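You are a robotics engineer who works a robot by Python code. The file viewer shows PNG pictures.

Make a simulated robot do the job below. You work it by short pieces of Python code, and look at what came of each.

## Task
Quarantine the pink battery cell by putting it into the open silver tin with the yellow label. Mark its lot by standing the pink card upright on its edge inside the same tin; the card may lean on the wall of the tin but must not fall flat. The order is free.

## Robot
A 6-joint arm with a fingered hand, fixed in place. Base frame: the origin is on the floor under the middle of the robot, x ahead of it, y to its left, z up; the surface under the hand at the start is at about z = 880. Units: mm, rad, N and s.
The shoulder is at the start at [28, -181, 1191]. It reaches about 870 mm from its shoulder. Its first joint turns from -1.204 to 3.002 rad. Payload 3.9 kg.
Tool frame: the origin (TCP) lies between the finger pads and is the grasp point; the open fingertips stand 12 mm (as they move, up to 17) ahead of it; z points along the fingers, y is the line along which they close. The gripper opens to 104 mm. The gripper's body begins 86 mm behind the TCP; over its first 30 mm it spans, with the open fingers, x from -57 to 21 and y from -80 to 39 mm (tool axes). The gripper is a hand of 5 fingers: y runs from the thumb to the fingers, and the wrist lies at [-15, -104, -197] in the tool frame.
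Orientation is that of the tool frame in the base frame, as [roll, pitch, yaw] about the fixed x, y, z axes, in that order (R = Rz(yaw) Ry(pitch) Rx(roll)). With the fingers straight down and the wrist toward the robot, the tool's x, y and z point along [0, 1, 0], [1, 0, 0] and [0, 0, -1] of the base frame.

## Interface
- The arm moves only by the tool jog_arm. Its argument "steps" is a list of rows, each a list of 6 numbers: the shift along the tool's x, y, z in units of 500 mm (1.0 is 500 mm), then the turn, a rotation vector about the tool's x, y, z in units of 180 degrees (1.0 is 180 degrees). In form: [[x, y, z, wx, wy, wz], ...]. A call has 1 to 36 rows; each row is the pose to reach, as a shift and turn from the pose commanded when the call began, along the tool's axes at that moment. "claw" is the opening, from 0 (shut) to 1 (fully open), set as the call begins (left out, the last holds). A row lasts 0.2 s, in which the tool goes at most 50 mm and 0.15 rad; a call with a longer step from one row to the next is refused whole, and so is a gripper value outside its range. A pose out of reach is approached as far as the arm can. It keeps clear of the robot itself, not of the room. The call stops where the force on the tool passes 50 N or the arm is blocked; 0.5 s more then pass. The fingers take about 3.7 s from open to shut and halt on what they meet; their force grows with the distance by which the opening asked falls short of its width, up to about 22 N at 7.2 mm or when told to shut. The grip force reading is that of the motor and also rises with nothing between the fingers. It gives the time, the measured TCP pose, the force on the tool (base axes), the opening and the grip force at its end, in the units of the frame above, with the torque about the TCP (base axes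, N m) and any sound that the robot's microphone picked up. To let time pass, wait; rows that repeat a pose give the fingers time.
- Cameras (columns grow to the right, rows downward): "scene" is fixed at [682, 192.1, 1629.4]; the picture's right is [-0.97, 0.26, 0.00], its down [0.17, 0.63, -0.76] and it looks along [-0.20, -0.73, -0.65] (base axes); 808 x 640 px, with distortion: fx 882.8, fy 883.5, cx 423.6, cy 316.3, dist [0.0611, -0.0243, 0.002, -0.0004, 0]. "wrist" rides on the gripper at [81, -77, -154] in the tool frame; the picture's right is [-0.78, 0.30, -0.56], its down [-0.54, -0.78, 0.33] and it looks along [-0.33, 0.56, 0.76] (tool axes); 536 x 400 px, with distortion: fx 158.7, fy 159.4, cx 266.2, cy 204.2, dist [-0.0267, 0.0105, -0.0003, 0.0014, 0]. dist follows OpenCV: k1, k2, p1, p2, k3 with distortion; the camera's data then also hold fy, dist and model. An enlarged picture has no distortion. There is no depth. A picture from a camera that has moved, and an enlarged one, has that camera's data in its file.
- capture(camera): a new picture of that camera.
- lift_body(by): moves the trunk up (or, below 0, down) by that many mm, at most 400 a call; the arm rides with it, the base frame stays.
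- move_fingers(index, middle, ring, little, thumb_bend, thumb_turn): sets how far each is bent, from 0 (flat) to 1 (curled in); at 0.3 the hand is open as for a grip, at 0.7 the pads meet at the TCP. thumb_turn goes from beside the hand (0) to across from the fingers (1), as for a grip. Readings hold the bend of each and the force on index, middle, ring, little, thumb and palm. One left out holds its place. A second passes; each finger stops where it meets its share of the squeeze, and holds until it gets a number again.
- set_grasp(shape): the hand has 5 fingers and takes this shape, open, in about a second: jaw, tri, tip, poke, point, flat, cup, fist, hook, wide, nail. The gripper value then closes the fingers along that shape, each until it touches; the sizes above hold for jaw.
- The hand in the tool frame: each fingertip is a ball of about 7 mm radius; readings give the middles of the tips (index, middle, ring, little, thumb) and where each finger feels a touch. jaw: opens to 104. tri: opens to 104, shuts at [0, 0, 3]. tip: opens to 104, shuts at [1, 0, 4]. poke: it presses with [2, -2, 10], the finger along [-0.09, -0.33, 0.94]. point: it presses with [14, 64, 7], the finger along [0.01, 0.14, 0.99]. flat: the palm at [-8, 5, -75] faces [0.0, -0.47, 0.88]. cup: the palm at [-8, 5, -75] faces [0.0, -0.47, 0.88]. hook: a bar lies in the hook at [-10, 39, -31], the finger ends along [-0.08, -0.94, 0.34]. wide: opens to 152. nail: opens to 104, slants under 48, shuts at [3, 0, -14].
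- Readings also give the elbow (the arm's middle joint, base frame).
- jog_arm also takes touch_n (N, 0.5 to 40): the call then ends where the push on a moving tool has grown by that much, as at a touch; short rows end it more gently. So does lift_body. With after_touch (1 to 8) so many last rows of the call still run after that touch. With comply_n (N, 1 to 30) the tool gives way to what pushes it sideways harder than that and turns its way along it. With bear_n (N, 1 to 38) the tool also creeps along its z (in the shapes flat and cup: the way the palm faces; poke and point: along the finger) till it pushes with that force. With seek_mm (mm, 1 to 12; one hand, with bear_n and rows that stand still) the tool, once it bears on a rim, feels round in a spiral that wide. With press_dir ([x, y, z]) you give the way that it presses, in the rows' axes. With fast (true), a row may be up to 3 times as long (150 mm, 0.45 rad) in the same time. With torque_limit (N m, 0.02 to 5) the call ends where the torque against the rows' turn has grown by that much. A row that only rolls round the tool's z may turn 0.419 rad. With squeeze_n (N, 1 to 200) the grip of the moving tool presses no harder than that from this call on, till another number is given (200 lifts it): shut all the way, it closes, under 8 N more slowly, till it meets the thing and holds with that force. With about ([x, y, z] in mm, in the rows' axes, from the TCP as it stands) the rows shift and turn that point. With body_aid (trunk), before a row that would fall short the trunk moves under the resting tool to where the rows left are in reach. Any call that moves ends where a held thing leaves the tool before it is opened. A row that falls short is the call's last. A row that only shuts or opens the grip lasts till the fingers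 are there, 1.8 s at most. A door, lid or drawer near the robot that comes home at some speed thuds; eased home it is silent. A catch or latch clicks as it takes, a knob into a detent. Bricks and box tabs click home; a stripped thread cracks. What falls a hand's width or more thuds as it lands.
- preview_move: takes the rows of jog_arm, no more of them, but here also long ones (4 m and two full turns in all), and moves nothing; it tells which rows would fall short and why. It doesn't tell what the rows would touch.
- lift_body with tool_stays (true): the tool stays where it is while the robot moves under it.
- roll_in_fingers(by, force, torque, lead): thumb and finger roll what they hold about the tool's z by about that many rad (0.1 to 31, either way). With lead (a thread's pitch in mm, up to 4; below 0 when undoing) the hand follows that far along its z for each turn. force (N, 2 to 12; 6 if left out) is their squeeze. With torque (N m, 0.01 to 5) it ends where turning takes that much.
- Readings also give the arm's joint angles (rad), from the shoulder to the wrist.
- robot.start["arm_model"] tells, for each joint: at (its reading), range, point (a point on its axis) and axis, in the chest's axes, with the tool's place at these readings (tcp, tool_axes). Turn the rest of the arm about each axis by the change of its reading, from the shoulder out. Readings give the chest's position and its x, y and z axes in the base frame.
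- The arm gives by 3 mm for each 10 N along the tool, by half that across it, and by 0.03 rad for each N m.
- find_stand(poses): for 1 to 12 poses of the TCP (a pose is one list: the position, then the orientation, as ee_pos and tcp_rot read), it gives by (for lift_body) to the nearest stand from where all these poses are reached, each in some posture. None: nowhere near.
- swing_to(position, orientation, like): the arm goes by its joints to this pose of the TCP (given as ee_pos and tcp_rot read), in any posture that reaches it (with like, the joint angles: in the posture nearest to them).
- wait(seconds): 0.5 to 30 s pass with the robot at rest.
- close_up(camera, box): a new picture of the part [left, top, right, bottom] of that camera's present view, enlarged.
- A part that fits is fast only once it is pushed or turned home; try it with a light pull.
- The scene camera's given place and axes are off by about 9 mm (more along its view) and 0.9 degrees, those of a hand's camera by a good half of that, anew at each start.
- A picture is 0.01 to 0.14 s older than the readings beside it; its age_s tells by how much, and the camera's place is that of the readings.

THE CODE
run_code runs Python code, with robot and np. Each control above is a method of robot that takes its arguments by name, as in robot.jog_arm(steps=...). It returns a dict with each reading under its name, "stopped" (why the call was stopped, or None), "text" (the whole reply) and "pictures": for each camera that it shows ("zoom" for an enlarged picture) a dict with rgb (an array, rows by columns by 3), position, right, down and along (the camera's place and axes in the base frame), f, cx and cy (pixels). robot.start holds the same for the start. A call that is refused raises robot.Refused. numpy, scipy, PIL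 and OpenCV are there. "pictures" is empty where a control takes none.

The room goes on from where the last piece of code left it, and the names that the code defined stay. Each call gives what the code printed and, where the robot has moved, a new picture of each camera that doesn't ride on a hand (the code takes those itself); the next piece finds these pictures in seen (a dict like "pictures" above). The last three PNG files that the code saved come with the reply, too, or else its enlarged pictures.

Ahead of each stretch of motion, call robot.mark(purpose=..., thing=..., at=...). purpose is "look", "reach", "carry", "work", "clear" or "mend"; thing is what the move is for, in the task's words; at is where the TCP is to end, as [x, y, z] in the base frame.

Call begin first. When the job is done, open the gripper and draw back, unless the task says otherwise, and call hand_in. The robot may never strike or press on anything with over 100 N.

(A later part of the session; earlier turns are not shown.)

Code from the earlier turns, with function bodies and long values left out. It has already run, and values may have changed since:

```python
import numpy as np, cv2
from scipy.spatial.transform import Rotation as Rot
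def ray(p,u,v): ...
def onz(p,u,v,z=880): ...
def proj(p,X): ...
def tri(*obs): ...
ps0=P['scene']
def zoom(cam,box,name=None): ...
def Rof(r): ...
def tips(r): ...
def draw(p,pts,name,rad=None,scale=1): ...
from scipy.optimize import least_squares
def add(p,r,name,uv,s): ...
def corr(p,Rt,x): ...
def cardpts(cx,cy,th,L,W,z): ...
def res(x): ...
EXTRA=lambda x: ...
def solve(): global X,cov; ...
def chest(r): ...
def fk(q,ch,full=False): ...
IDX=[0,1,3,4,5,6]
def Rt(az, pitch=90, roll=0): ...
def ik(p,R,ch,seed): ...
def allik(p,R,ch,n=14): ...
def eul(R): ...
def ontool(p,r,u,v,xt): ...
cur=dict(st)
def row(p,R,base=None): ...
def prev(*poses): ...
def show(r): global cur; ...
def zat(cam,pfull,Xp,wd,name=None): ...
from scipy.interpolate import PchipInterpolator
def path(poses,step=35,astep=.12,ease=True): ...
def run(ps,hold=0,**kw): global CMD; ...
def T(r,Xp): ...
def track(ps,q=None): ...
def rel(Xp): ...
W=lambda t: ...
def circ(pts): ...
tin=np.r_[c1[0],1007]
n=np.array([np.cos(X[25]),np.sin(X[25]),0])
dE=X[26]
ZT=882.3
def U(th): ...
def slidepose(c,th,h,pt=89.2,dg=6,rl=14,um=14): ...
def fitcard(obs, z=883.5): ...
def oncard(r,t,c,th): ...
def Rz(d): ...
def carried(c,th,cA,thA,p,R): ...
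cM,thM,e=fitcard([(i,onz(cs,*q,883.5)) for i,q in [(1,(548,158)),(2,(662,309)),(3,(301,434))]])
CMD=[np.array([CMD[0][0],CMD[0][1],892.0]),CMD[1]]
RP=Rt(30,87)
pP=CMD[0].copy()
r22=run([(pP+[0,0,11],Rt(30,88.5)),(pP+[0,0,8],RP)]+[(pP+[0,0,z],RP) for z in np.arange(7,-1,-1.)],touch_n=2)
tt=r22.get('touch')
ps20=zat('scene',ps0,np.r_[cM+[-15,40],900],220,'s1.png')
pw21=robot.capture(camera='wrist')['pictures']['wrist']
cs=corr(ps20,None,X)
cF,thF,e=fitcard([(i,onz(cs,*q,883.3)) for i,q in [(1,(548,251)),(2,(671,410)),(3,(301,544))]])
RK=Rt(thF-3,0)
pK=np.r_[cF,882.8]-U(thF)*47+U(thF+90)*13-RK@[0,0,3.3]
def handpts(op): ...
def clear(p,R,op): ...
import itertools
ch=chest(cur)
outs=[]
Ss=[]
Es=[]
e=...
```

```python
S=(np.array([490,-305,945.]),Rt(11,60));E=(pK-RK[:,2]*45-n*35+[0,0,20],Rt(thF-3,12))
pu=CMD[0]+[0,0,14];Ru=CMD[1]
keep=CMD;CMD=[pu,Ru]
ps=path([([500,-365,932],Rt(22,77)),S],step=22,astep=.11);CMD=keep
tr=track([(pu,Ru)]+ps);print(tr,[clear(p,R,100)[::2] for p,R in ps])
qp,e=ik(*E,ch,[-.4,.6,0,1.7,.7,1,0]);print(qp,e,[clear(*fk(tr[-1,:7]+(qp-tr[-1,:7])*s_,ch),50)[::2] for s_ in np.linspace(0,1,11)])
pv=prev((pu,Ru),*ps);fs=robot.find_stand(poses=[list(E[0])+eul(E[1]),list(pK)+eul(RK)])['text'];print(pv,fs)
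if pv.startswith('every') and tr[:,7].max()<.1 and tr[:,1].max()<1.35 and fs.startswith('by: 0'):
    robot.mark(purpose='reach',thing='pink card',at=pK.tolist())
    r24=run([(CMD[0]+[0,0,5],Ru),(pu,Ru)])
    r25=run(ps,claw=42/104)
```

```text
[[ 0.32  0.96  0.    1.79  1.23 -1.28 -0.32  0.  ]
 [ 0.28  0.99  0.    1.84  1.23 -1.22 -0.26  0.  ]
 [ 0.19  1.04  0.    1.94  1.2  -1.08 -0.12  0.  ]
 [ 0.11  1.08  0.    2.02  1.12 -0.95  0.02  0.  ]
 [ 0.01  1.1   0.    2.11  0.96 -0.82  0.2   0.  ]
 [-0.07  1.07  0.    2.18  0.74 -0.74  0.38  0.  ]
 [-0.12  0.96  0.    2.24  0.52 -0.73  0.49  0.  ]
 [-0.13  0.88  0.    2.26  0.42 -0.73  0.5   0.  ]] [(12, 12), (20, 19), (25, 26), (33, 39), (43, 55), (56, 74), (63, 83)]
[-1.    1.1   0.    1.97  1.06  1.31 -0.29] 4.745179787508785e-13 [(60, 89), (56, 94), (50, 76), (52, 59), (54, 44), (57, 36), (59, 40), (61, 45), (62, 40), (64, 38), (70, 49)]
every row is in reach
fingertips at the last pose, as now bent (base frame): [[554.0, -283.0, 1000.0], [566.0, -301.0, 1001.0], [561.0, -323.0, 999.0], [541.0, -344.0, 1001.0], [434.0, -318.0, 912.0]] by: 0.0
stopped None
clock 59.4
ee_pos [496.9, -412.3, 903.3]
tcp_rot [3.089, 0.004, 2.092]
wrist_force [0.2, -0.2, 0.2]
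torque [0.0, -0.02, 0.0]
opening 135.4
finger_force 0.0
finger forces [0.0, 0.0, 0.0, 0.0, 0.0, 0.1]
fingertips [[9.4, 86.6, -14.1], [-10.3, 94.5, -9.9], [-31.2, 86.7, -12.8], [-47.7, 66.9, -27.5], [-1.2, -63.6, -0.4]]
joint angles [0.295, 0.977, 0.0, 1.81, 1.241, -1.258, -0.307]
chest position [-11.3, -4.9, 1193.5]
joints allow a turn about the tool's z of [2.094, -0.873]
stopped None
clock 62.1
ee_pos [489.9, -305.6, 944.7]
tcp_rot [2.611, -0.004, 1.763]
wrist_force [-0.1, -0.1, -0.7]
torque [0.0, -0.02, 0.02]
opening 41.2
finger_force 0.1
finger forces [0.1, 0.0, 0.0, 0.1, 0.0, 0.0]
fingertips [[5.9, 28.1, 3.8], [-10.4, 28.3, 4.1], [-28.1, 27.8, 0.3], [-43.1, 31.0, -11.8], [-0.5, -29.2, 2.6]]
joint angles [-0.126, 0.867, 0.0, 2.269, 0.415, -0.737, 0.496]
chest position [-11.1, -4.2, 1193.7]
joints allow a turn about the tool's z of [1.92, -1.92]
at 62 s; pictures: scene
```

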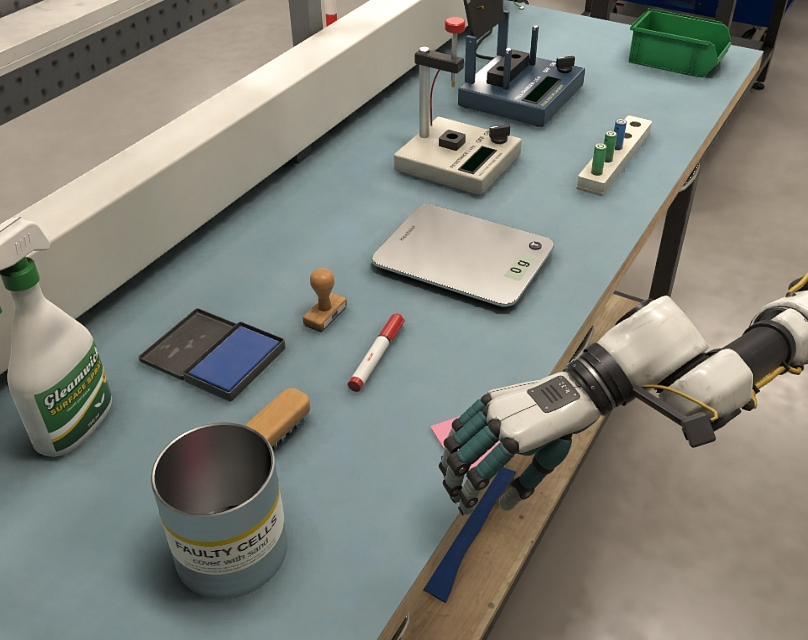

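```python
r26=robot.swing_to(position=E[0].tolist(),orientation=eul(E[1]),like=qp.tolist());show(r26);CMD=[E[0].copy(),E[1]]
ps21=zat('scene',ps0,np.r_[cF+[-45,10],890],260,'s1.png')
pw22=robot.capture(camera='wrist')['pictures']['wrist']
pw22c=zat('wrist',pw22,pK,160,'w1.png')
ps=path([(pK-RK[:,2]*30-n*6,RK),(pK,RK)],step=10,astep=.06);print(track(ps),[clear(p,R,42)[::2] for p,R in ps]);print(prev(*ps))
print(proj(corr(ps21,None,X),cardpts(*cF,np.radians(thF),126.8,76,883.3)),proj(corr(pw22c,Rof(r26),X),cardpts(*cF,np.radians(thF),126.8,76,882.3)))
```

```text
Traceback (most recent call last):
  File "code43", line 2, in <module>
    r26=robot.swing_to(position=E[0].tolist(),orientation=eul(E[1]),like=qp.tolist());show(r26);CMD=[E[0].copy(),E[1]]
Refused: it found no way there; nothing moved
at 62 s; pictures: scene
```

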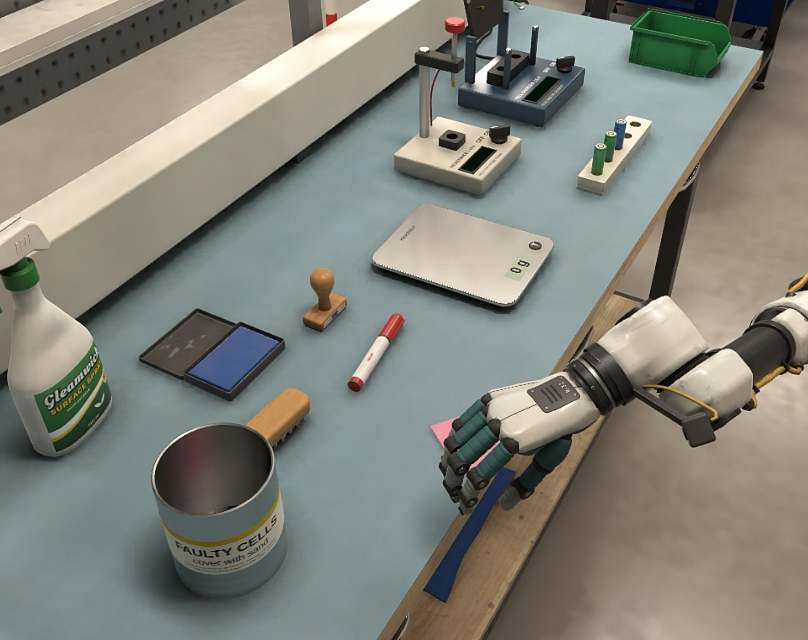

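```python
ch=chest(cur);qs=np.array(cur['joint angles'])
print(fk(qs,ch)[0]-cur['ee_pos'])
F=[fk(qs+(qp-qs)*s_,ch) for s_ in np.linspace(0,1,21)[1:]]
print(np.array([p for p,R in F])[::2])
print(prev(*F,(pK-RK[:,2]*30-n*6,RK),(pK,RK)))
for b_,o_,dz,pt in [(45,35,20,0),(35,60,20,0),(20,60,20,5),(10,80,20,10)]:
    E2=(pK-RK[:,2]*b_-n*o_+[0,0,dz],Rt(thF-3,pt));q2,e=ik(*E2,ch,[-.4,.6,0,1.7,.7,1,0])
    F=[fk(qs+(q2-qs)*s_,ch) for s_ in np.linspace(0,1,21)[1:]]
    cl=np.array([clear(p,R,42) for p,R in F])
    print(E2[0],q2,cl[:,0].min(),cl[:,2].min(),min(p[2] for p,R in F),prev(*F,(pK-RK[:,2]*30-n*6,RK),(pK,RK)).split('\n')[0])
```

```text
[-0.34  4.26  2.06]
[[ 485.99 -293.85  937.03]
 [ 476.2  -281.92  920.59]
 [ 463.72 -275.    908.26]
 [ 449.38 -273.97  899.79]
 [ 433.67 -279.42  894.67]
 [ 416.71 -291.6   892.24]
 [ 398.23 -310.36  891.88]
 [ 377.65 -335.19  893.16]
 [ 354.2  -365.17  895.91]
 [ 327.14 -399.04  900.3 ]]
every row is in reach
fingertips at the last pose, as now bent (base frame): [[384.0, -431.0, 909.0], [386.0, -448.0, 908.0], [384.0, -466.0, 908.0], [373.0, -482.0, 911.0], [384.0, -437.0, 852.0]]
[ 311.52 -417.45  902.8 ] [-0.71  0.76  0.    1.75  0.7   1.29 -0.04] 42 13 898.7018175995727 every row is in reach
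[ 303.78 -398.71  902.8 ] [-0.74  0.72  0.    1.8   0.67  1.27 -0.07] 48 23 899.2398538519415 every row is in reach
[ 318.7  -397.12  902.8 ] [-0.78  0.8   0.    1.88  0.77  1.19 -0.14] 50 29 898.2027708571186 every row is in reach
[ 314.5  -381.92  902.8 ] [-0.9   0.89  0.    2.    0.89  1.15 -0.27] 55 45 897.1929623422598 every row is in reach
at 62 s; pictures: scene
```

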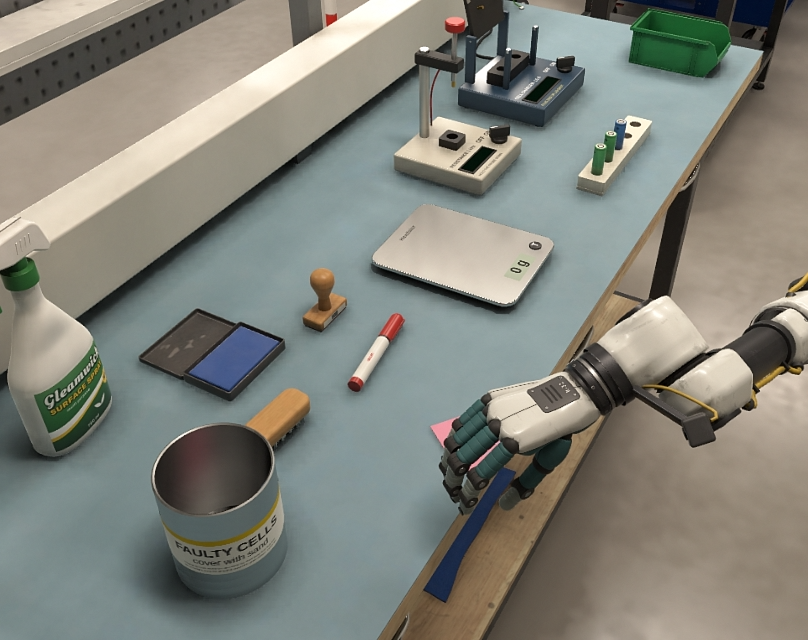

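```python
def chc(r):
    c=chest(r);return (c[0]-(fk(np.array(r['joint angles']),c)[0]-r['ee_pos']),c[1])
ch=chc(cur)
E2=(pK-RK[:,2]*0-n*72+[0,0,16],Rt(thF-3,9));q2,e=ik(*E2,ch,[-.4,.6,0,1.7,.7,1,0])
E3=(pK-RK[:,2]*28-n*6,RK);q3,e3=ik(*E3,ch,[-.4,.6,0,1.7,.7,1,0]);print(q2,q3,e,e3)
f=PchipInterpolator([0,.72,1],np.array([qs,q2,q3]))
tt=np.linspace(0,1,25)[1:];tt=np.where(tt<.12,tt**2/.24+.0,tt-.06)/.94
F=[fk(f(t),ch) for t in tt]
dR=CMD[1]@fk(qs,ch)[1].T;rv=Rot.from_matrix(dR).as_rotvec();print(rv)
F=[(p,Rot.from_rotvec(rv*(1-t)).as_matrix()@R) for (p,R),t in zip(F,tt)]
cl=np.array([clear(p,R,42) for p,R in F]);print(cl[:,0],cl[:,2])
stp=np.array([[np.linalg.norm(b[0]-a[0]),Rot.from_matrix(a[1].T@b[1]).magnitude()] for a,b in zip([CMD]+F,F)]);print(stp.max(0))
pv=prev(*F,(pK,RK));print(pv)
if pv.startswith('every') and cl[:,0].min()>20 and cl[:,2].min()>18:
    robot.mark(purpose='reach',thing='pink card',at=pK.tolist())
    r26=run(F)
    ps21=zat('scene',ps0,np.r_[cF+[-45,10],890],200,'s1.png')
    pw22=robot.capture(camera='wrist')['pictures']['wrist']
    pw22c=zat('wrist',pw22,pK,140,'w1.png')
    print(proj(corr(ps21,None,X),cardpts(*cF,np.radians(thF),126.8,76,883.3)),proj(corr(pw22c,Rof(r26),X),cardpts(*cF,np.radians(thF),126.8,76,882.3)))
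```

```text
[-0.81  0.83  0.    1.96  0.84  1.09 -0.22] [-0.52  0.68  0.    1.58  0.59  1.23  0.09] 3.755557285355524e-13 2.0071382401786332e-13
[-0.    0.01 -0.  ]
[60 56 56 62 72 80 86 89 90 90 89 87 85 84 81 79 75 71 66 60 53 46 37 27] [91 93 90 80 73 70 70 71 71 70 71 68 59 52 48 47 41 38 35 34 32 29 26 24]
[26.87  0.1 ]
every row is in reach
fingertips at the last pose, as now bent (base frame): [[384.0, -431.0, 909.0], [386.0, -448.0, 908.0], [384.0, -466.0, 908.0], [373.0, -482.0, 911.0], [384.0, -437.0, 852.0]]
stopped None
clock 67.7
ee_pos [348.7, -435.5, 880.0]
tcp_rot [1.561, -0.001, 1.676]
wrist_force [-1.0, 0.7, -0.5]
torque [0.02, 0.0, 0.02]
opening 41.2
finger_force 0.0
finger forces [0.0, 0.0, 0.0, 0.1, 0.1, 0.0]
fingertips [[5.9, 28.1, 3.8], [-10.4, 28.3, 4.1], [-28.1, 27.8, 0.3], [-43.1, 31.0, -11.8], [-0.5, -29.2, 2.6]]
joint angles [-0.504, 0.668, 0.0, 1.56, 0.578, 1.243, 0.098]
chest position [-12.2, -5.3, 1193.5]
joints allow a turn about the tool's z of [1.92, -1.396]
[[ -1.91 339.25]
 [388.75 206.88]
 [523.73 382.93]
 [117.3  529.97]] [[218.11 283.86]
 [387.34 264.35]
 [221.16 161.57]
 [ 89.64 216.75]]
at 68 s; pictures: scene, s1.png, w1.png
```

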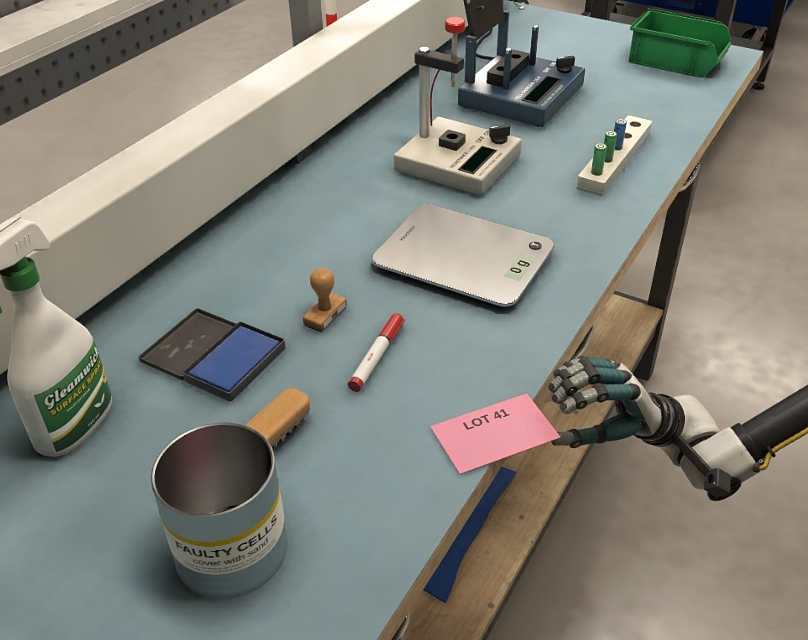

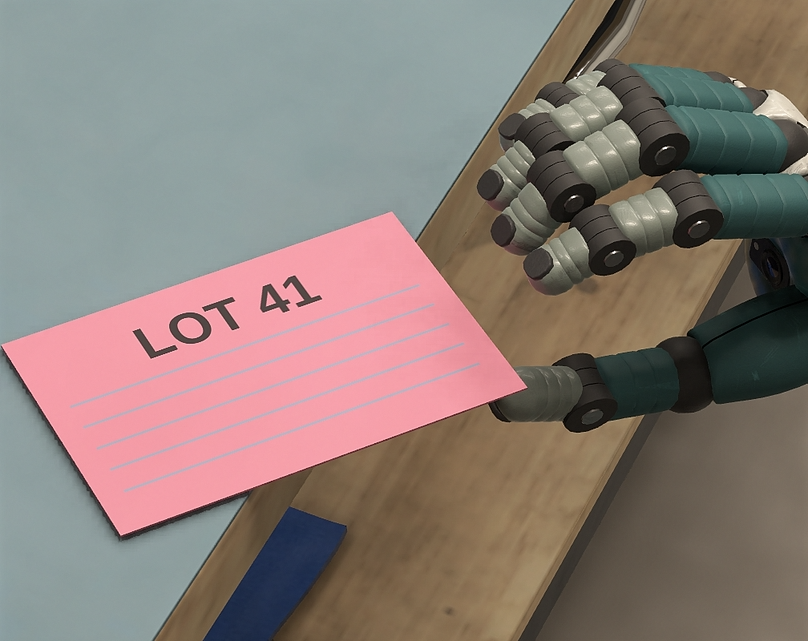

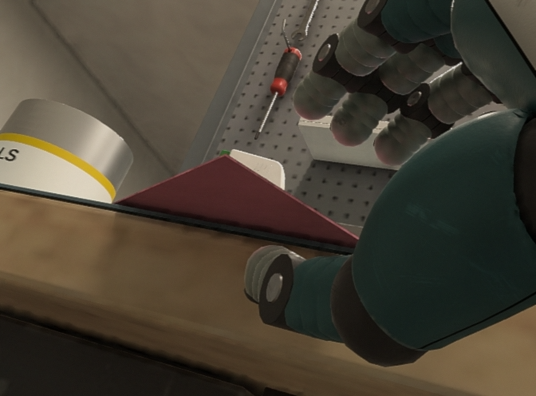

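```python
cw=corr(pw22c,Rof(r26),X);cs=corr(ps21,None,X)
k2,e=tri((cs,527,387),(cw,225,155));print(k2,e,T(r26,k2))
cF,thF,e=fitcard([(i,onz(cs,*q,883.3)) for i,q in [(1,(391,211)),(2,(527,387)),(3,(120,535))]]);print(cF,thF,e,'inside',cF@n[:2]-dE)
print('thumb',proj(cs,tips(r26)),proj(cw,tips(r26)))
pK=np.r_[cF,884.6]-U(thF)*46+U(thF+90)*13-RK@[0,0,3.3]
CMD=[np.array(r26['ee_pos']),Rof(r26)]
print(pK,clear(pK,RK,20))
r27=run(path([(pK,RK)],step=6,astep=.05),claw=20/104)
ps22=zat('scene',ps0,np.r_[cF+[-35,10],890],160,'s1.png')
pw23c=zat('wrist',pw22,pK,140,'w1.png')
print(proj(corr(pw23c,Rof(r27),X),cardpts(*cF,np.radians(thF),126.8,76,882.8)))
```

```text
[ 363.16 -414.36  883.56] [np.float64(1.0324898308649086), np.float64(1.0324898308649604)] [19.51  3.37 16.64]
[ 432.57 -440.78] 9.166653892120982 0.10508742516992697 inside 17.666074626487443
thumb [[555.18 276.69]
 [526.42 237.41]
 [508.48 193.89]
 [522.21 141.25]
 [525.56 398.39]] [[300.71 104.08]
 [337.59 128.43]
 [382.51 152.35]
 [439.73 157.5 ]
 [259.68 278.27]]
[ 381.8  -435.62  884.6 ] (11, 4, 7, 4)
stopped None
clock 69.4
ee_pos [382.8, -436.0, 884.3]
tcp_rot [1.569, -0.003, 1.684]
wrist_force [0.6, 0.5, -0.2]
torque [0.01, 0.02, 0.02]
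opening 20.0
finger_force 0.0
finger forces [0.0, 0.1, 0.0, 0.1, 0.0, 0.1]
fingertips [[6.3, 17.1, 4.0], [-11.4, 16.9, 3.9], [-27.8, 18.1, 1.8], [-42.3, 19.4, -12.0], [0.3, -18.1, 3.2]]
joint angles [-0.407, 0.653, 0.0, 1.525, 0.543, 1.168, 0.138]
chest position [-12.0, -5.2, 1193.5]
joints allow a turn about the tool's z of [2.094, -1.571]
[[246.09 289.4 ]
 [449.02 267.36]
 [262.47 147.22]
 [105.7  215.63]]
at 69 s; pictures: scene, s1.png, w1.png
```

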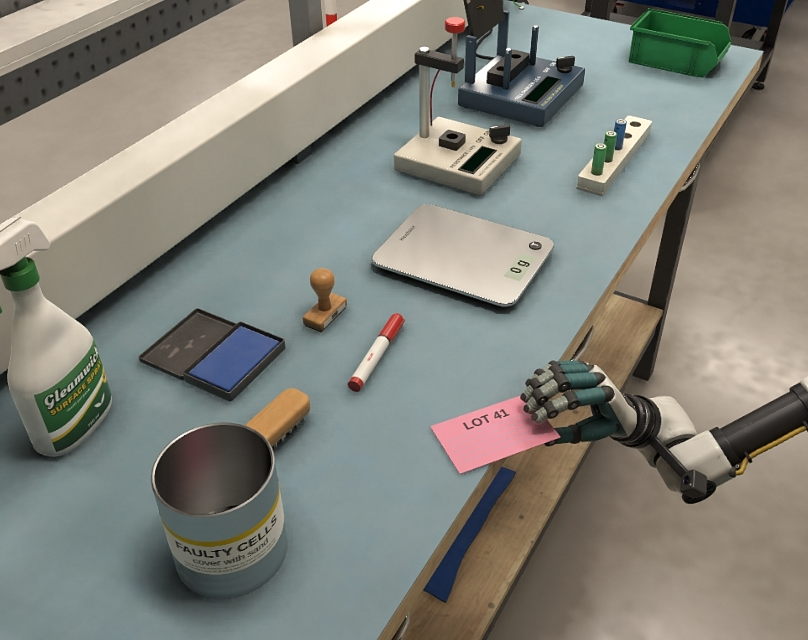

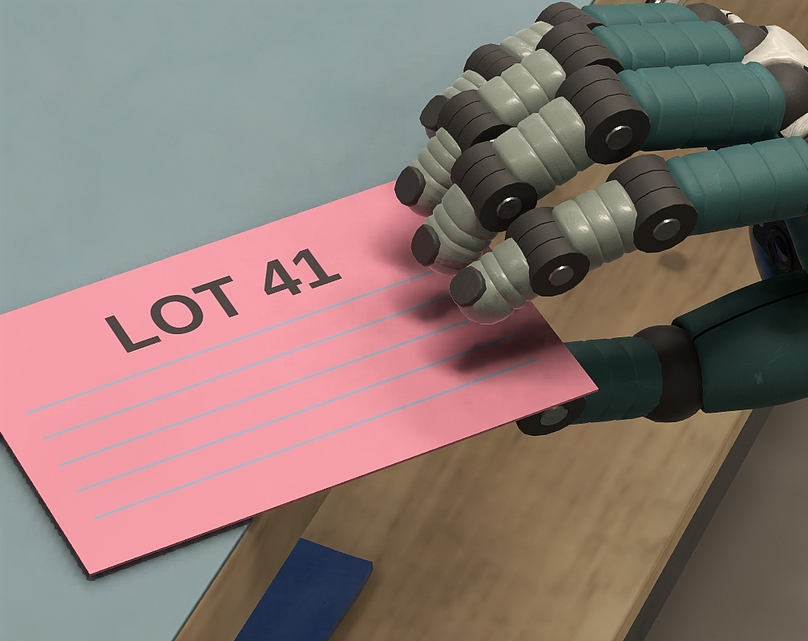

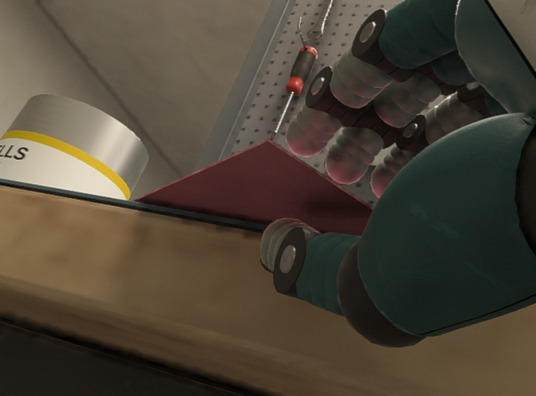

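```python
r28=run([(CMD[0].copy(),CMD[1])],hold=1,claw=0,squeeze_n=12)
ps23=zat('scene',ps0,np.r_[cF+[-15,5],890],180,'s1.png')
pw24c=zat('wrist',pw22,pK,140,'w1.png')
```

```text
stopped None
clock 71.4
ee_pos [381.1, -436.0, 886.4]
tcp_rot [1.568, -0.001, 1.684]
wrist_force [0.6, -0.9, 3.0]
torque [-0.08, -0.02, 0.04]
opening 0.1
finger_force 12.0
finger forces [5.9, 3.6, 2.9, 0.6, 10.9, 0.0]
fingertips [[5.8, 4.8, 4.9], [-10.8, 4.9, 4.5], [-28.6, 3.9, 1.2], [-41.9, 1.7, -13.3], [0.2, -6.7, 3.0]]
joint angles [-0.408, 0.654, 0.0, 1.525, 0.543, 1.169, 0.136]
chest position [-12.3, -5.1, 1193.5]
mean force [0.11, -0.22, 1.05]
touch [[6.1, 0.1, 3.8], [-10.6, -1.0, 4.7], [-27.2, -1.9, 1.5], [-41.7, -3.0, -11.3], [-0.1, -2.0, 2.5]]
joints allow a turn about the tool's z of [2.094, -1.571]
at 71 s; pictures: scene, s1.png, w1.png
```

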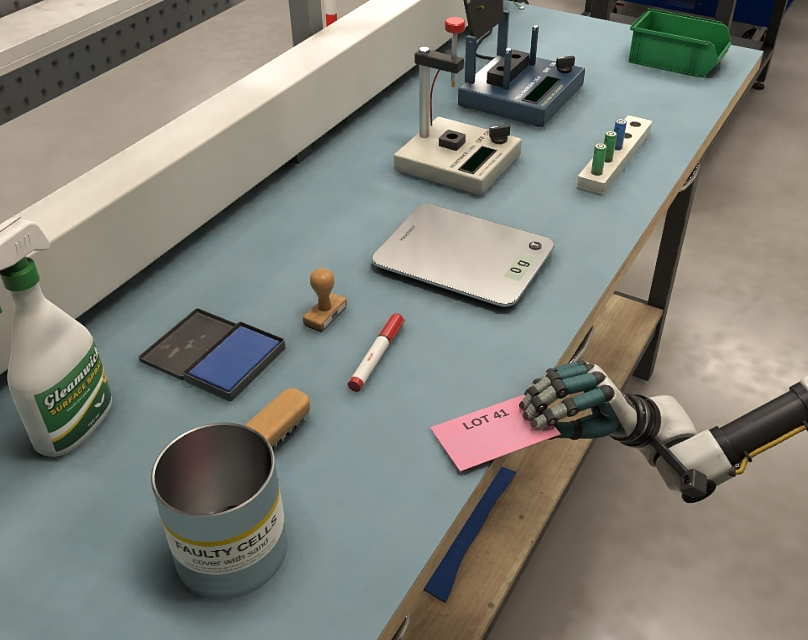

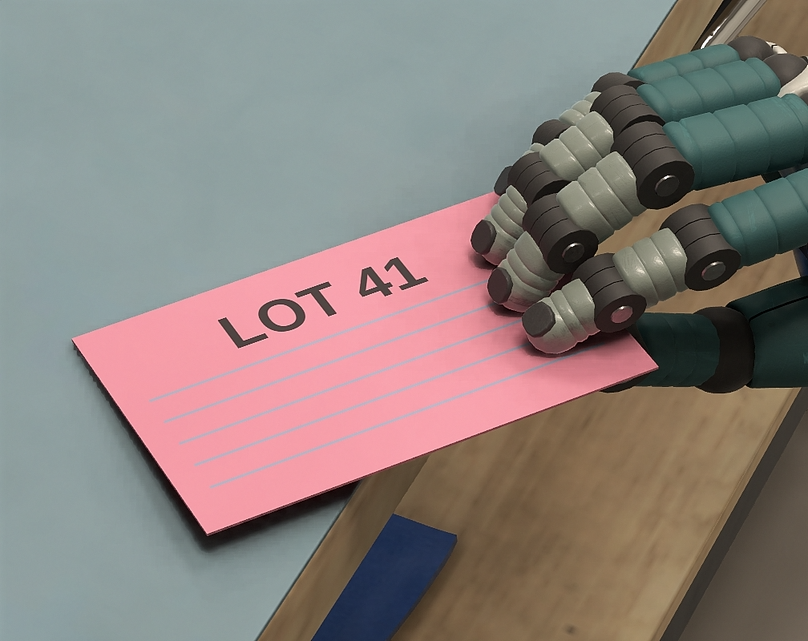

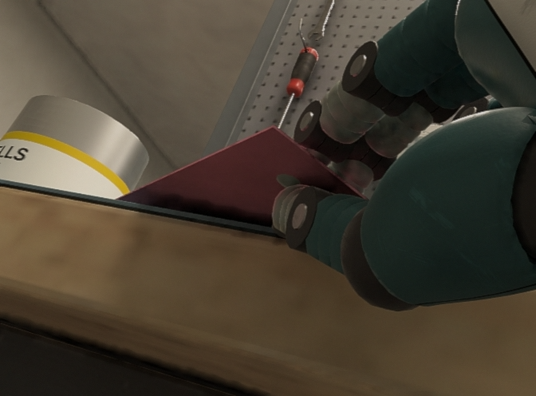

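```python
robot.mark(purpose='carry',thing='pink card',at=[745,-352,1000])
r29=run(path([(CMD[0]+[2,12,36],CMD[1])],step=10))
ps24=zat('scene',ps0,np.r_[cF+[-12,15],925],180,'s1.png')
pw25=robot.capture(camera='wrist')['pictures']['wrist']
pw25c=zat('wrist',pw25,np.array(r29['ee_pos'])+Rof(r29)@[0,0,20],140,'w1.png')
```

```text
stopped None
clock 72.9
ee_pos [384.1, -423.2, 921.5]
tcp_rot [1.569, -0.005, 1.683]
wrist_force [1.4, 0.7, 0.1]
torque [-0.01, 0.03, 0.02]
opening 0.1
finger_force 12.2
finger forces [6.8, 2.9, 1.0, 0.1, 10.8, 0.0]
fingertips [[6.2, 6.2, 2.9], [-10.8, 3.2, 3.9], [-26.6, 0.8, -0.1], [-42.6, 2.1, -11.5], [1.2, -7.8, 3.2]]
joint angles [-0.515, 0.759, 0.0, 1.735, 0.71, 1.108, -0.012]
chest position [-12.2, -5.3, 1193.5]
touch [[6.8, 1.2, 3.0], [-10.6, -2.2, 3.6], [-26.5, -5.0, 0.5], None, [-0.2, -2.4, 2.9]]
joints allow a turn about the tool's z of [1.92, -1.047]
at 73 s; pictures: scene, s1.png, w1.png
```

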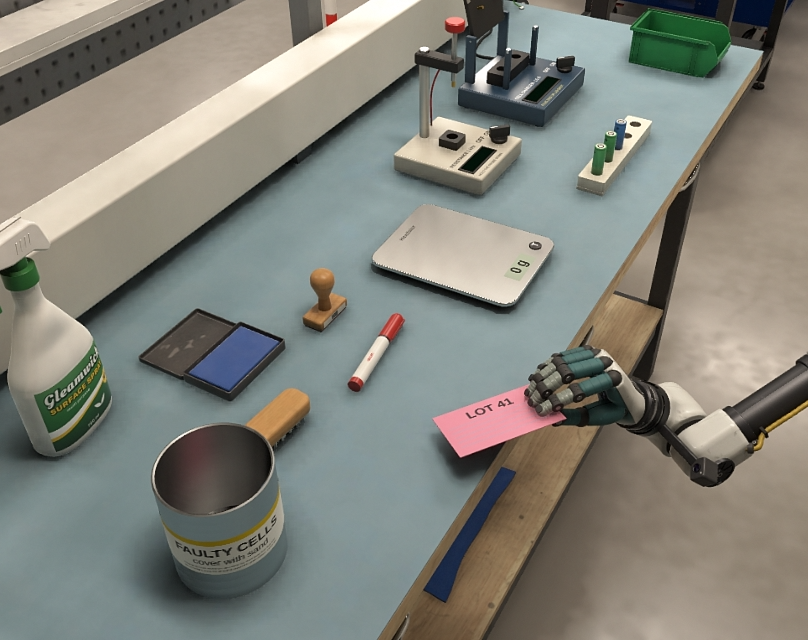

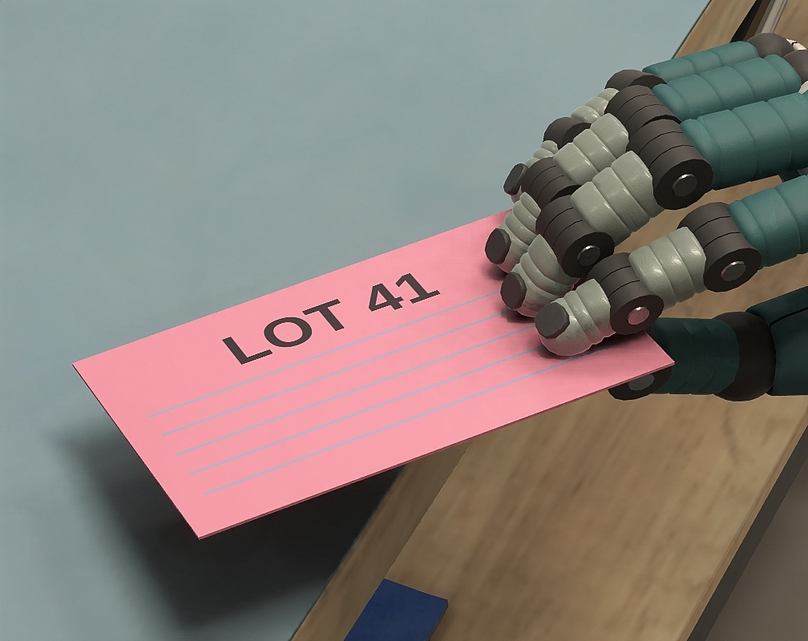

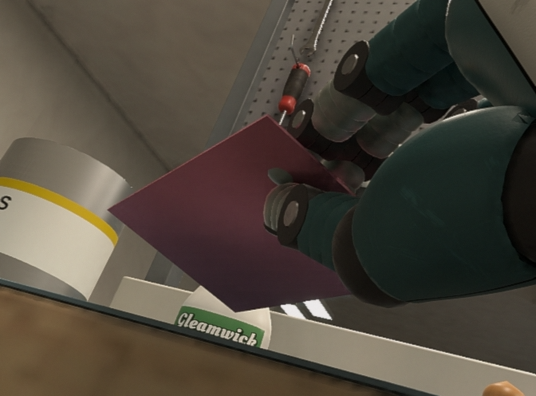

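```python
CL=np.array([[-38,0,63.4],[-38,0,-63.4],[38,0,-63.4],[38,0,63.4]])
def inhand(r,obs,x0=(-10,0,49,0,0,0)):
    P_=np.array(r['ee_pos']);R_=Rof(r)
    def f(x):
        Wc=P_+(x[:3]+CL@Rot.from_rotvec(x[3:]).as_matrix().T)@R_.T;out=[]
        for cam,i,uv in obs: out+=list((proj(cam,Wc[i])[0]-uv)*((Wc[i]-cam['position'])@cam['along'])/cam['f'])
        Rc=Rot.from_rotvec(x[3:]).as_matrix();out.append((np.array([0,-1,3])-x[:3])@Rc[:,1])
        return out
    s=least_squares(f,np.array(x0,float));print('fit',s.x[:3],np.degrees(s.x[3:]),np.abs(s.fun).max())
    return s.x[:3],Rot.from_rotvec(s.x[3:]).as_matrix()
cs=corr(ps24,None,X);cw=corr(pw25c,Rof(r29),X)
ct,cR=inhand(r29,[(cs,0,(72,364)),(cs,3,(199,538)),(cs,2,(674,364)),(cw,0,(235,312)),(cw,3,(107,209)),(cw,2,(267,115))])
CT=ct+CL@cR.T;print(CT)
def toolfor(bottom,az,tilt):
    # card's bottom-edge middle at 'bottom', its face toward az, top tilted toward az by tilt
    R=Rt(az,90+tilt)@cR.T
    return np.array(bottom,float)-R@(ct+cR@[0,0,63.4]),R
ch=chc(cur)
for az in (5,15):
  for off,z,tl in [(5,1030,-12),(8,1025,-6),(10,1025,0),(10,980,-4),(10,886,-4),(10,886,0),(12,886,3)]:
    p,R=toolfor(np.r_[tin[:2],z]+U(az)*off,az,tl);print(az,off,z,tl,p,np.degrees(eul(R)),ik(p,R,ch,[1.3,.2,0,.8,.2,-1.4,-.15]))
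```

```text
fit [-11.31  -3.59  48.96] [ 2.55  1.12 11.34] 1.9581781640604845
[[-47.06 -13.75 112.85]
 [-50.07  -8.4  -13.8 ]
 [ 24.44   6.57 -14.94]
 [ 27.45   1.22 111.72]]
5 5 1030 -12 [ 715.6  -352.59 1139.54] [165.79   3.67 105.79] (array([ 1.36,  0.31,  0.  ,  1.04,  0.45, -1.5 , -0.39]), np.float64(1.3453119092993086e-11))
5 8 1025 -6 [ 730.12 -351.32 1136.47] [171.69   2.53 106.11] (array([ 1.54,  0.26,  0.  ,  0.69,  0.37, -1.44, -0.46]), np.float64(2.275018242123157e-13))
5 10 1025 0 [ 743.79 -350.12 1137.19] [177.58   1.36 106.31] (array([ 1.77,  0.23,  0.  ,  0.25,  0.28, -1.28, -0.51]), np.float64(12.422601342261947))
5 10 980 -4 [ 736.   -350.81 1091.85] [173.66   2.14 106.19] (array([ 1.51,  0.26,  0.  ,  0.63,  0.37, -1.38, -0.48]), np.float64(2.445235004175361e-12))
5 10 886 -4 [ 736.   -350.81  997.85] [173.66   2.14 106.19] (array([ 1.3 ,  0.26,  0.  ,  0.73,  0.42, -1.28, -0.49]), np.float64(5.047202250471553e-13))
5 10 886 0 [ 743.79 -350.12  998.19] [177.58   1.36 106.31] (array([ 1.55,  0.24,  0.  ,  0.26,  0.36, -1.13, -0.57]), np.float64(1.7530289070836254))
5 12 886 3 [ 751.64 -349.44  998.08] [-179.48    0.77  106.36] (array([ 1.55,  0.22,  0.  ,  0.25,  0.32, -1.13, -0.55]), np.float64(13.47104642021659))
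15 5 1030 -12 [ 714.03 -356.28 1139.54] [165.79   3.67 115.79] (array([ 1.43,  0.35,  0.  ,  0.91,  0.61, -1.52, -0.58]), np.float64(3.6941261190845886e-13))
15 8 1025 -6 [ 728.12 -352.5  1136.47] [171.69   2.53 116.11] (array([ 1.7 ,  0.29,  0.  ,  0.39,  0.47, -1.39, -0.7 ]), np.float64(1.6264980565909782e-12))
15 10 1025 0 [ 741.37 -348.95 1137.19] [177.58   1.36 116.31] (array([ 1.76,  0.25,  0.  ,  0.27,  0.38, -1.34, -0.68]), np.float64(19.370709679582767))
15 10 980 -4 [ 733.81 -350.98 1091.85] [173.66   2.14 116.19] (array([ 1.69,  0.28,  0.  ,  0.28,  0.46, -1.3 , -0.74]), np.float64(1.4081259627955103))
15 10 886 -4 [ 733.81 -350.98  997.85] [173.66   2.14 116.19] (array([ 1.41,  0.29,  0.  ,  0.53,  0.54, -1.28, -0.73]), np.float64(2.7983018558433865e-13))
15 10 886 0 [ 741.37 -348.95  998.19] [177.58   1.36 116.31] (array([ 1.54,  0.26,  0.  ,  0.28,  0.47, -1.19, -0.76]), np.float64(9.061477677426884))
15 12 886 3 [ 748.97 -346.91  998.08] [-179.48    0.77  116.36] (array([ 1.55,  0.24,  0.  ,  0.27,  0.42, -1.19, -0.73]), np.float64(19.535909590922984))
at 73 s; pictures: none, as the robot has not moved
```

```python
qs=np.array(cur['joint angles'])
AZ=2;BOT=np.r_[tin[:2]+[.7,0],0]+U(AZ)*10
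pT,RTc=toolfor(BOT+[0,0,1020],AZ,-6);qT,e=ik(pT,RTc,ch,[1.3,.2,0,.8,.2,-1.4,-.15]);print(pT,qT,e)
pV,RV=toolfor(BOT+[-45,0,1050],AZ,-24);qV,e=ik(pV,RV,ch,[1.,.3,0,1.3,.4,-1.4,-.15]);print(pV,qV,e)
def tinclear(Wp,rad=0):
    a_=np.linalg.norm(Wp[:,:2]-tin[:2],axis=1)-55;b_=Wp[:,2]-1007
    return (np.where((a_>0)&(b_>0),np.hypot(a_,b_),np.maximum(a_,b_))-rad).min()
CG=np.array([CT[0]*a*b+CT[1]*a*(1-b)+CT[2]*(1-a)*(1-b)+CT[3]*(1-a)*b for a in np.linspace(0,1,7) for b in np.linspace(0,1,9)])
qM=(qs+qV)/2+[0,0,0,.33,0,0,0]
f=PchipInterpolator([0,.4,.8,1],np.array([qs,qM,qV,qT]))
w_=np.ones(32);w_[[0,-1]]=.35;w_[[1,-2]]=.7;tt=np.cumsum(w_)/w_.sum()
F=[fk(f(min(t,1)),ch) for t in tt]
rv=Rot.from_matrix(CMD[1]@fk(qs,ch)[1].T).as_rotvec()
F=[(p,Rot.from_rotvec(rv*(1-t)).as_matrix()@R) for (p,R),t in zip(F,tt)]
for p,R in F[::2]+[F[-1]]:
    Wc=p+CG@R.T;print(p,'pitch',round(np.degrees(np.arcsin(-R[2,2]))),'hand-table',clear(p,R,0)[0],'card low',round(Wc[:,2].min()-ZT),'card-tin',round(tinclear(Wc)),'far end',p+R@CT[[0,3]].mean(0))
stp=np.array([[np.linalg.norm(b[0]-a[0]),Rot.from_matrix(a[1].T@b[1]).magnitude()] for a,b in zip([CMD]+F,F)]);print(stp.max(0))
pL=pT-[0,0,136]
print(prev(*F,(pL,RTc),(pL+[24,0,9],RTc),(pL+[28,0,40],RTc)))
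```

```text
[ 733.46 -350.97 1131.47] [ 1.52  0.25  0.    0.71  0.33 -1.43 -0.4 ] 9.781427604647938e-12
[ 654.66 -352.15 1152.1 ] [ 1.03  0.44  0.    1.64  0.58 -1.49 -0.16] 3.4760699461023214e-13
[ 394.06 -417.17  927.17] pitch 0 hand-table 35 card low 31 card-tin 179 far end [ 506.71 -414.14  920.7 ]
[ 438.23 -389.44  956.31] pitch 1 hand-table 36 card low 58 card-tin 131 far end [ 550.6  -382.38  948.26]
[ 482.02 -360.85  991.75] pitch 3 hand-table 46 card low 91 card-tin 82 far end [ 593.83 -350.09  980.59]
[ 518.45 -337.52 1025.97] pitch 5 hand-table 48 card low 122 card-tin 44 far end [ 629.49 -324.62 1010.32]
[ 549.08 -319.99 1057.42] pitch 8 hand-table 69 card low 149 card-tin 29 far end [ 659.11 -306.74 1035.95]
[ 575.15 -308.39 1085.43] pitch 12 hand-table 101 card low 171 card-tin 46 far end [ 683.75 -296.55 1056.99]
[ 597.33 -302.43 1109.96] pitch 16 hand-table 137 card low 189 card-tin 64 far end [ 703.8  -293.52 1073.54]
[ 617.25 -303.5  1121.03] pitch 24 hand-table 173 card low 189 card-tin 64 far end [ 718.84 -299.32 1072.  ]
[ 632.36 -312.57 1115.75] pitch 34 hand-table 206 card low 167 card-tin 43 far end [ 723.75 -314.69 1049.53]
[ 638.98 -326.45 1105.85] pitch 45 hand-table 207 card low 140 card-tin 16 far end [ 715.45 -334.62 1023.22]
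[ 639.36 -340.21 1102.88] pitch 56 hand-table 205 card low 125 card-tin 0 far end [ 699.73 -352.28 1008.26]
[ 641.39 -349.49 1115.78] pitch 62 hand-table 218 card low 132 card-tin 7 far end [ 689.98 -362.42 1014.72]
[ 654.35 -352.16 1151.35] pitch 63 hand-table 254 card low 167 card-tin 42 far end [ 701.11 -363.21 1049.21]
[ 682.43 -359.69 1175.77] pitch 65 hand-table 278 card low 189 card-tin 64 far end [ 726.79 -368.84 1072.37]
[ 714.26 -365.33 1160.67] pitch 72 hand-table 264 card low 169 card-tin 44 far end [ 744.98 -374.27 1052.42]
[ 731.48 -354.91 1135.99] pitch 80 hand-table 240 card low 142 card-tin 17 far end [ 747.37 -366.1  1024.8 ]
[ 733.46 -350.97 1131.47] pitch 81 hand-table 236 card low 138 card-tin 13 far end [ 746.57 -363.04 1020.  ]
[34.51  0.1 ]
every row is in reach
fingertips at the last pose, as now bent (base frame): [[766.0, -344.0, 1032.0], [767.0, -361.0, 1032.0], [769.0, -377.0, 1036.0], [771.0, -392.0, 1049.0], [754.0, -352.0, 1031.0]]
at 73 s; pictures: scene
```

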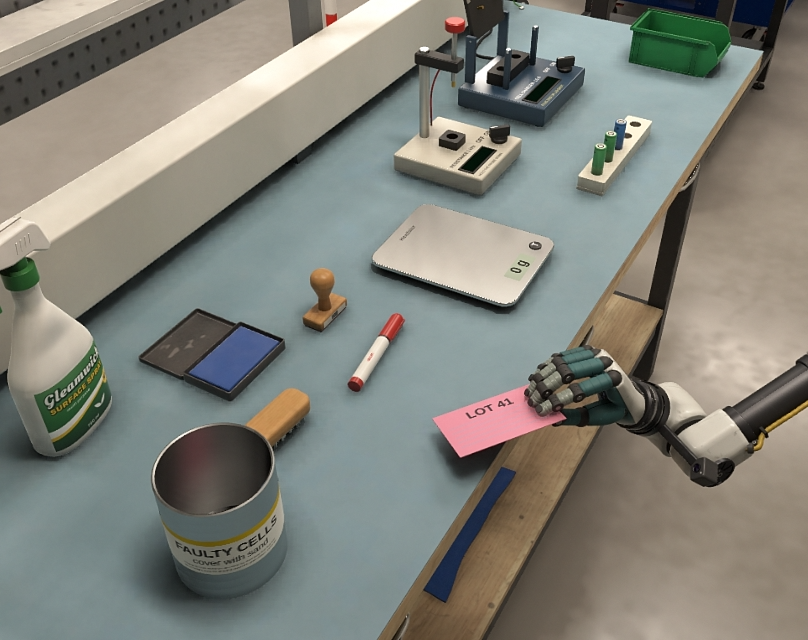

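```python
def bez(v,t):
    a=qs+(qT-qs)/3;b=qs+(qT-qs)*2/3;a=a.copy();b=b.copy();a[IDX]+=v[:6];b[IDX]+=v[6:]
    return (1-t)**3*qs+3*(1-t)**2*t*a+3*(1-t)*t*t*b+t**3*qT
TS=np.linspace(0,1,17)
def cost(v):
    Q=np.array([bez(v,t) for t in TS]);F=[fk(q,ch) for q in Q];Pp=np.array([p for p,R in F]);out=[]
    out+=list(np.diff(Pp,2,axis=0).ravel()*.5)+list(np.diff(Pp,axis=0).ravel()*.15)
    for t,(p,R),q in zip(TS,F,Q):
        out+=[max(0,min(38,12+(1-t)*200)-tinclear(p+CG@R.T)),max(0,q[3]-2.25)*200,max(0,q[1]-1.1)*200,max(0,-1.85-q[5])*200]
    return np.r_[out,v*3]
s=least_squares(cost,np.r_[0,0,.4,0,0,0,0,0,.6,0,0,0],max_nfev=25);vB=s.x;print(vB)
F=[fk(bez(vB,min(t,1)),ch) for t in tt]
F=[(p,Rot.from_rotvec(rv*(1-t)).as_matrix()@R) for (p,R),t in zip(F,tt)]
for (p,R),t in list(zip(F,tt))[1::2]:
    Wc=p+CG@R.T;print(p,'pitch',round(np.degrees(np.arcsin(-R[2,2]))),'hand-table',clear(p,R,0)[0],'card low',round(Wc[:,2].min()-ZT),'card-tin',round(tinclear(Wc)),bez(vB,t))
stp=np.array([[np.linalg.norm(b[0]-a[0]),Rot.from_matrix(a[1].T@b[1]).magnitude()] for a,b in zip([CMD]+F,F)]);print(stp.max(0))
print(prev(*F,(pL,RTc),(pL+[24,0,9],RTc),(pL+[28,0,40],RTc)))
```

```text
[-0.3   0.43  0.33 -0.07  0.73 -0.02 -0.17  0.13  1.32  0.67 -0.76 -0.08]
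[ 400.26 -420.49  938.64] pitch -1 hand-table 35 card low 47 card-tin 173 [-0.47  0.78  0.    1.74  0.69  1.09 -0.03]
[ 433.5  -414.41  968.73] pitch -2 hand-table 23 card low 83 card-tin 139 [-0.39  0.82  0.    1.75  0.67  1.01 -0.06]
[ 468.92 -408.11  996.29] pitch -1 hand-table 13 card low 112 card-tin 103 [-0.29  0.83  0.    1.77  0.67  0.88 -0.09]
[ 504.98 -402.16 1021.71] pitch 1 hand-table 10 card low 133 card-tin 67 [-0.18  0.83  0.    1.8   0.68  0.72 -0.12]
[ 540.11 -396.61 1044.84] pitch 4 hand-table 28 card low 149 card-tin 40 [-0.07  0.82  0.    1.82  0.69  0.52 -0.15]
[ 572.97 -391.33 1065.38] pitch 8 hand-table 59 card low 161 card-tin 36 [ 0.06  0.8   0.    1.84  0.71  0.3  -0.18]
[ 602.7  -386.27 1083.16] pitch 13 hand-table 94 card low 169 card-tin 44 [ 0.19  0.76  0.    1.85  0.73  0.07 -0.21]
[ 628.95 -381.64 1098.29] pitch 19 hand-table 131 card low 173 card-tin 48 [ 0.33  0.72  0.    1.84  0.75 -0.17 -0.24]
[ 651.91 -377.82 1111.1 ] pitch 26 hand-table 169 card low 174 card-tin 49 [ 0.47  0.66  0.    1.81  0.75 -0.41 -0.27]
[ 672.13 -375.06 1121.99] pitch 33 hand-table 206 card low 174 card-tin 49 [ 0.62  0.61  0.    1.75  0.75 -0.65 -0.3 ]
[ 690.25 -373.11 1131.14] pitch 40 hand-table 232 card low 172 card-tin 47 [ 0.78  0.54  0.    1.66  0.73 -0.86 -0.32]
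[ 706.62 -371.07 1138.37] pitch 48 hand-table 240 card low 169 card-tin 44 [ 0.94  0.48  0.    1.53  0.69 -1.06 -0.35]
[ 720.93 -367.73 1142.92] pitch 56 hand-table 245 card low 165 card-tin 40 [ 1.1   0.41  0.    1.36  0.62 -1.22 -0.37]
[ 731.7  -362.19 1143.36] pitch 65 hand-table 246 card low 157 card-tin 32 [ 1.26  0.35  0.    1.15  0.53 -1.34 -0.38]
[ 735.73 -354.82 1137.65] pitch 76 hand-table 241 card low 145 card-tin 20 [ 1.43  0.28  0.    0.87  0.41 -1.41 -0.4 ]
[ 733.46 -350.97 1131.47] pitch 81 hand-table 236 card low 138 card-tin 13 [ 1.52  0.25  0.    0.71  0.33 -1.43 -0.4 ]
[22.69  0.09]
every row is in reach
fingertips at the last pose, as now bent (base frame): [[766.0, -344.0, 1032.0], [767.0, -361.0, 1032.0], [769.0, -377.0, 1036.0], [771.0, -392.0, 1049.0], [754.0, -352.0, 1031.0]]
at 73 s; pictures: scene
```

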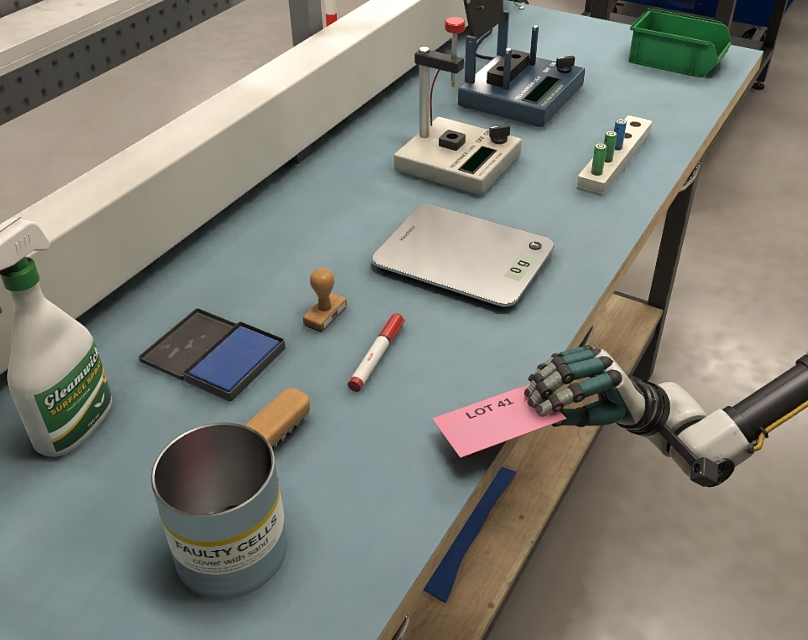

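```python
cost0=cost
def cost2(v):
    out=[]
    for t in TS[1:9]:
        p,R=fk(bez(v,t),ch);H=handpts(0);Wp=p+H[:,:3]@R.T;a_=dE-Wp@n;b_=Wp[:,2]-ZT
        out.append(max(0,45-(np.where((a_>0)&(b_>0),np.hypot(a_,b_),np.maximum(a_,b_))-H[:,3]).min()))
    return np.r_[cost0(v),out]
vB=least_squares(cost2,vB,max_nfev=25).x
w_=np.ones(27);w_[[0,-1]]=.35;w_[[1,-2]]=.7;tt=np.cumsum(w_)/w_.sum()
F=[fk(bez(vB,min(t,1)),ch) for t in tt]
F=[(p,Rot.from_rotvec(rv*(1-t)).as_matrix()@R) for (p,R),t in zip(F,tt)]
ht=[clear(p,R,0)[0] for p,R in F];ctn=[round(tinclear(p+CG@R.T)) for p,R in F];print(ht,ctn,np.array([p for p,R in F])[::3])
stp=np.array([[np.linalg.norm(b[0]-a[0]),Rot.from_matrix(a[1].T@b[1]).magnitude()] for a,b in zip([CMD]+F,F)]);print(stp.max(0))
pv=prev(*F,(pL,RTc),(pL+[24,0,9],RTc),(pL+[28,0,40],RTc));print(pv)
if pv.startswith('every') and min(ht[2:])>=35 and min(ctn[:-5])>=28:
    robot.mark(purpose='carry',thing='pink card',at=pL.tolist())
    r30=run(F)
    ps25=zat('scene',ps0,tin+[0,0,55],280,'s1.png')
    pw26=robot.capture(camera='wrist')['pictures']['wrist']
    pw26c=zat('wrist',pw26,np.array(r30['ee_pos'])+Rof(r30)@[-5,0,60],120,'w1.png')
    Wc=np.array(r30['ee_pos'])+CT@Rof(r30).T
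    print(proj(corr(ps25,None,X),Wc),proj(corr(pw26c,Rof(r30),X),Wc))
```

```text
[37, 43, 44, 47, 49, 45, 45, 50, 59, 72, 87, 105, 124, 145, 166, 188, 211, 225, 231, 237, 242, 245, 247, 247, 243, 239, 236] [183, 171, 152, 133, 113, 93, 74, 58, 46, 40, 38, 38, 38, 39, 39, 39, 39, 39, 39, 39, 39, 38, 35, 29, 22, 16, 13] [[ 389.55 -418.45  928.38]
 [ 436.75 -386.12  976.85]
 [ 496.04 -359.19 1022.55]
 [ 555.44 -341.37 1059.32]
 [ 608.9  -332.85 1087.5 ]
 [ 653.83 -334.12 1110.04]
 [ 690.48 -342.32 1129.62]
 [ 719.14 -349.88 1143.29]
 [ 734.4  -351.11 1139.68]]
[27.84  0.1 ]
every row is in reach
fingertips at the last pose, as now bent (base frame): [[766.0, -344.0, 1032.0], [767.0, -361.0, 1032.0], [769.0, -377.0, 1036.0], [771.0, -392.0, 1049.0], [754.0, -352.0, 1031.0]]
stopped None
clock 79.7
ee_pos [732.6, -351.6, 1130.7]
tcp_rot [2.997, 0.038, 1.805]
wrist_force [-0.8, 1.1, 0.1]
torque [-0.02, 0.0, 0.03]
opening 0.1
finger_force 12.1
finger forces [7.2, 2.9, 1.2, 0.0, 11.3, 0.0]
fingertips [[5.2, 5.9, 4.7], [-10.9, 4.0, 4.2], [-27.4, 0.9, 0.2], [-42.1, 2.6, -12.2], [0.2, -7.1, 2.9]]
joint angles [1.51, 0.255, 0.0, 0.738, 0.337, -1.442, -0.403]
chest position [-9.6, -2.8, 1192.4]
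touch [[5.4, 1.6, 4.4], [-9.7, -2.2, 3.9], [-25.4, -5.1, -0.6], None, [-1.0, -2.2, 2.8]]
joints allow a turn about the tool's z of [1.396, -0.175]
[[406.17 349.19]
 [379.91  42.27]
 [411.39 216.95]
 [436.35 528.3 ]] [[272.26 304.55]
 [515.79 274.33]
 [308.99  81.55]
 [123.15 182.88]]
at 80 s; pictures: scene, s1.png, w1.png
```

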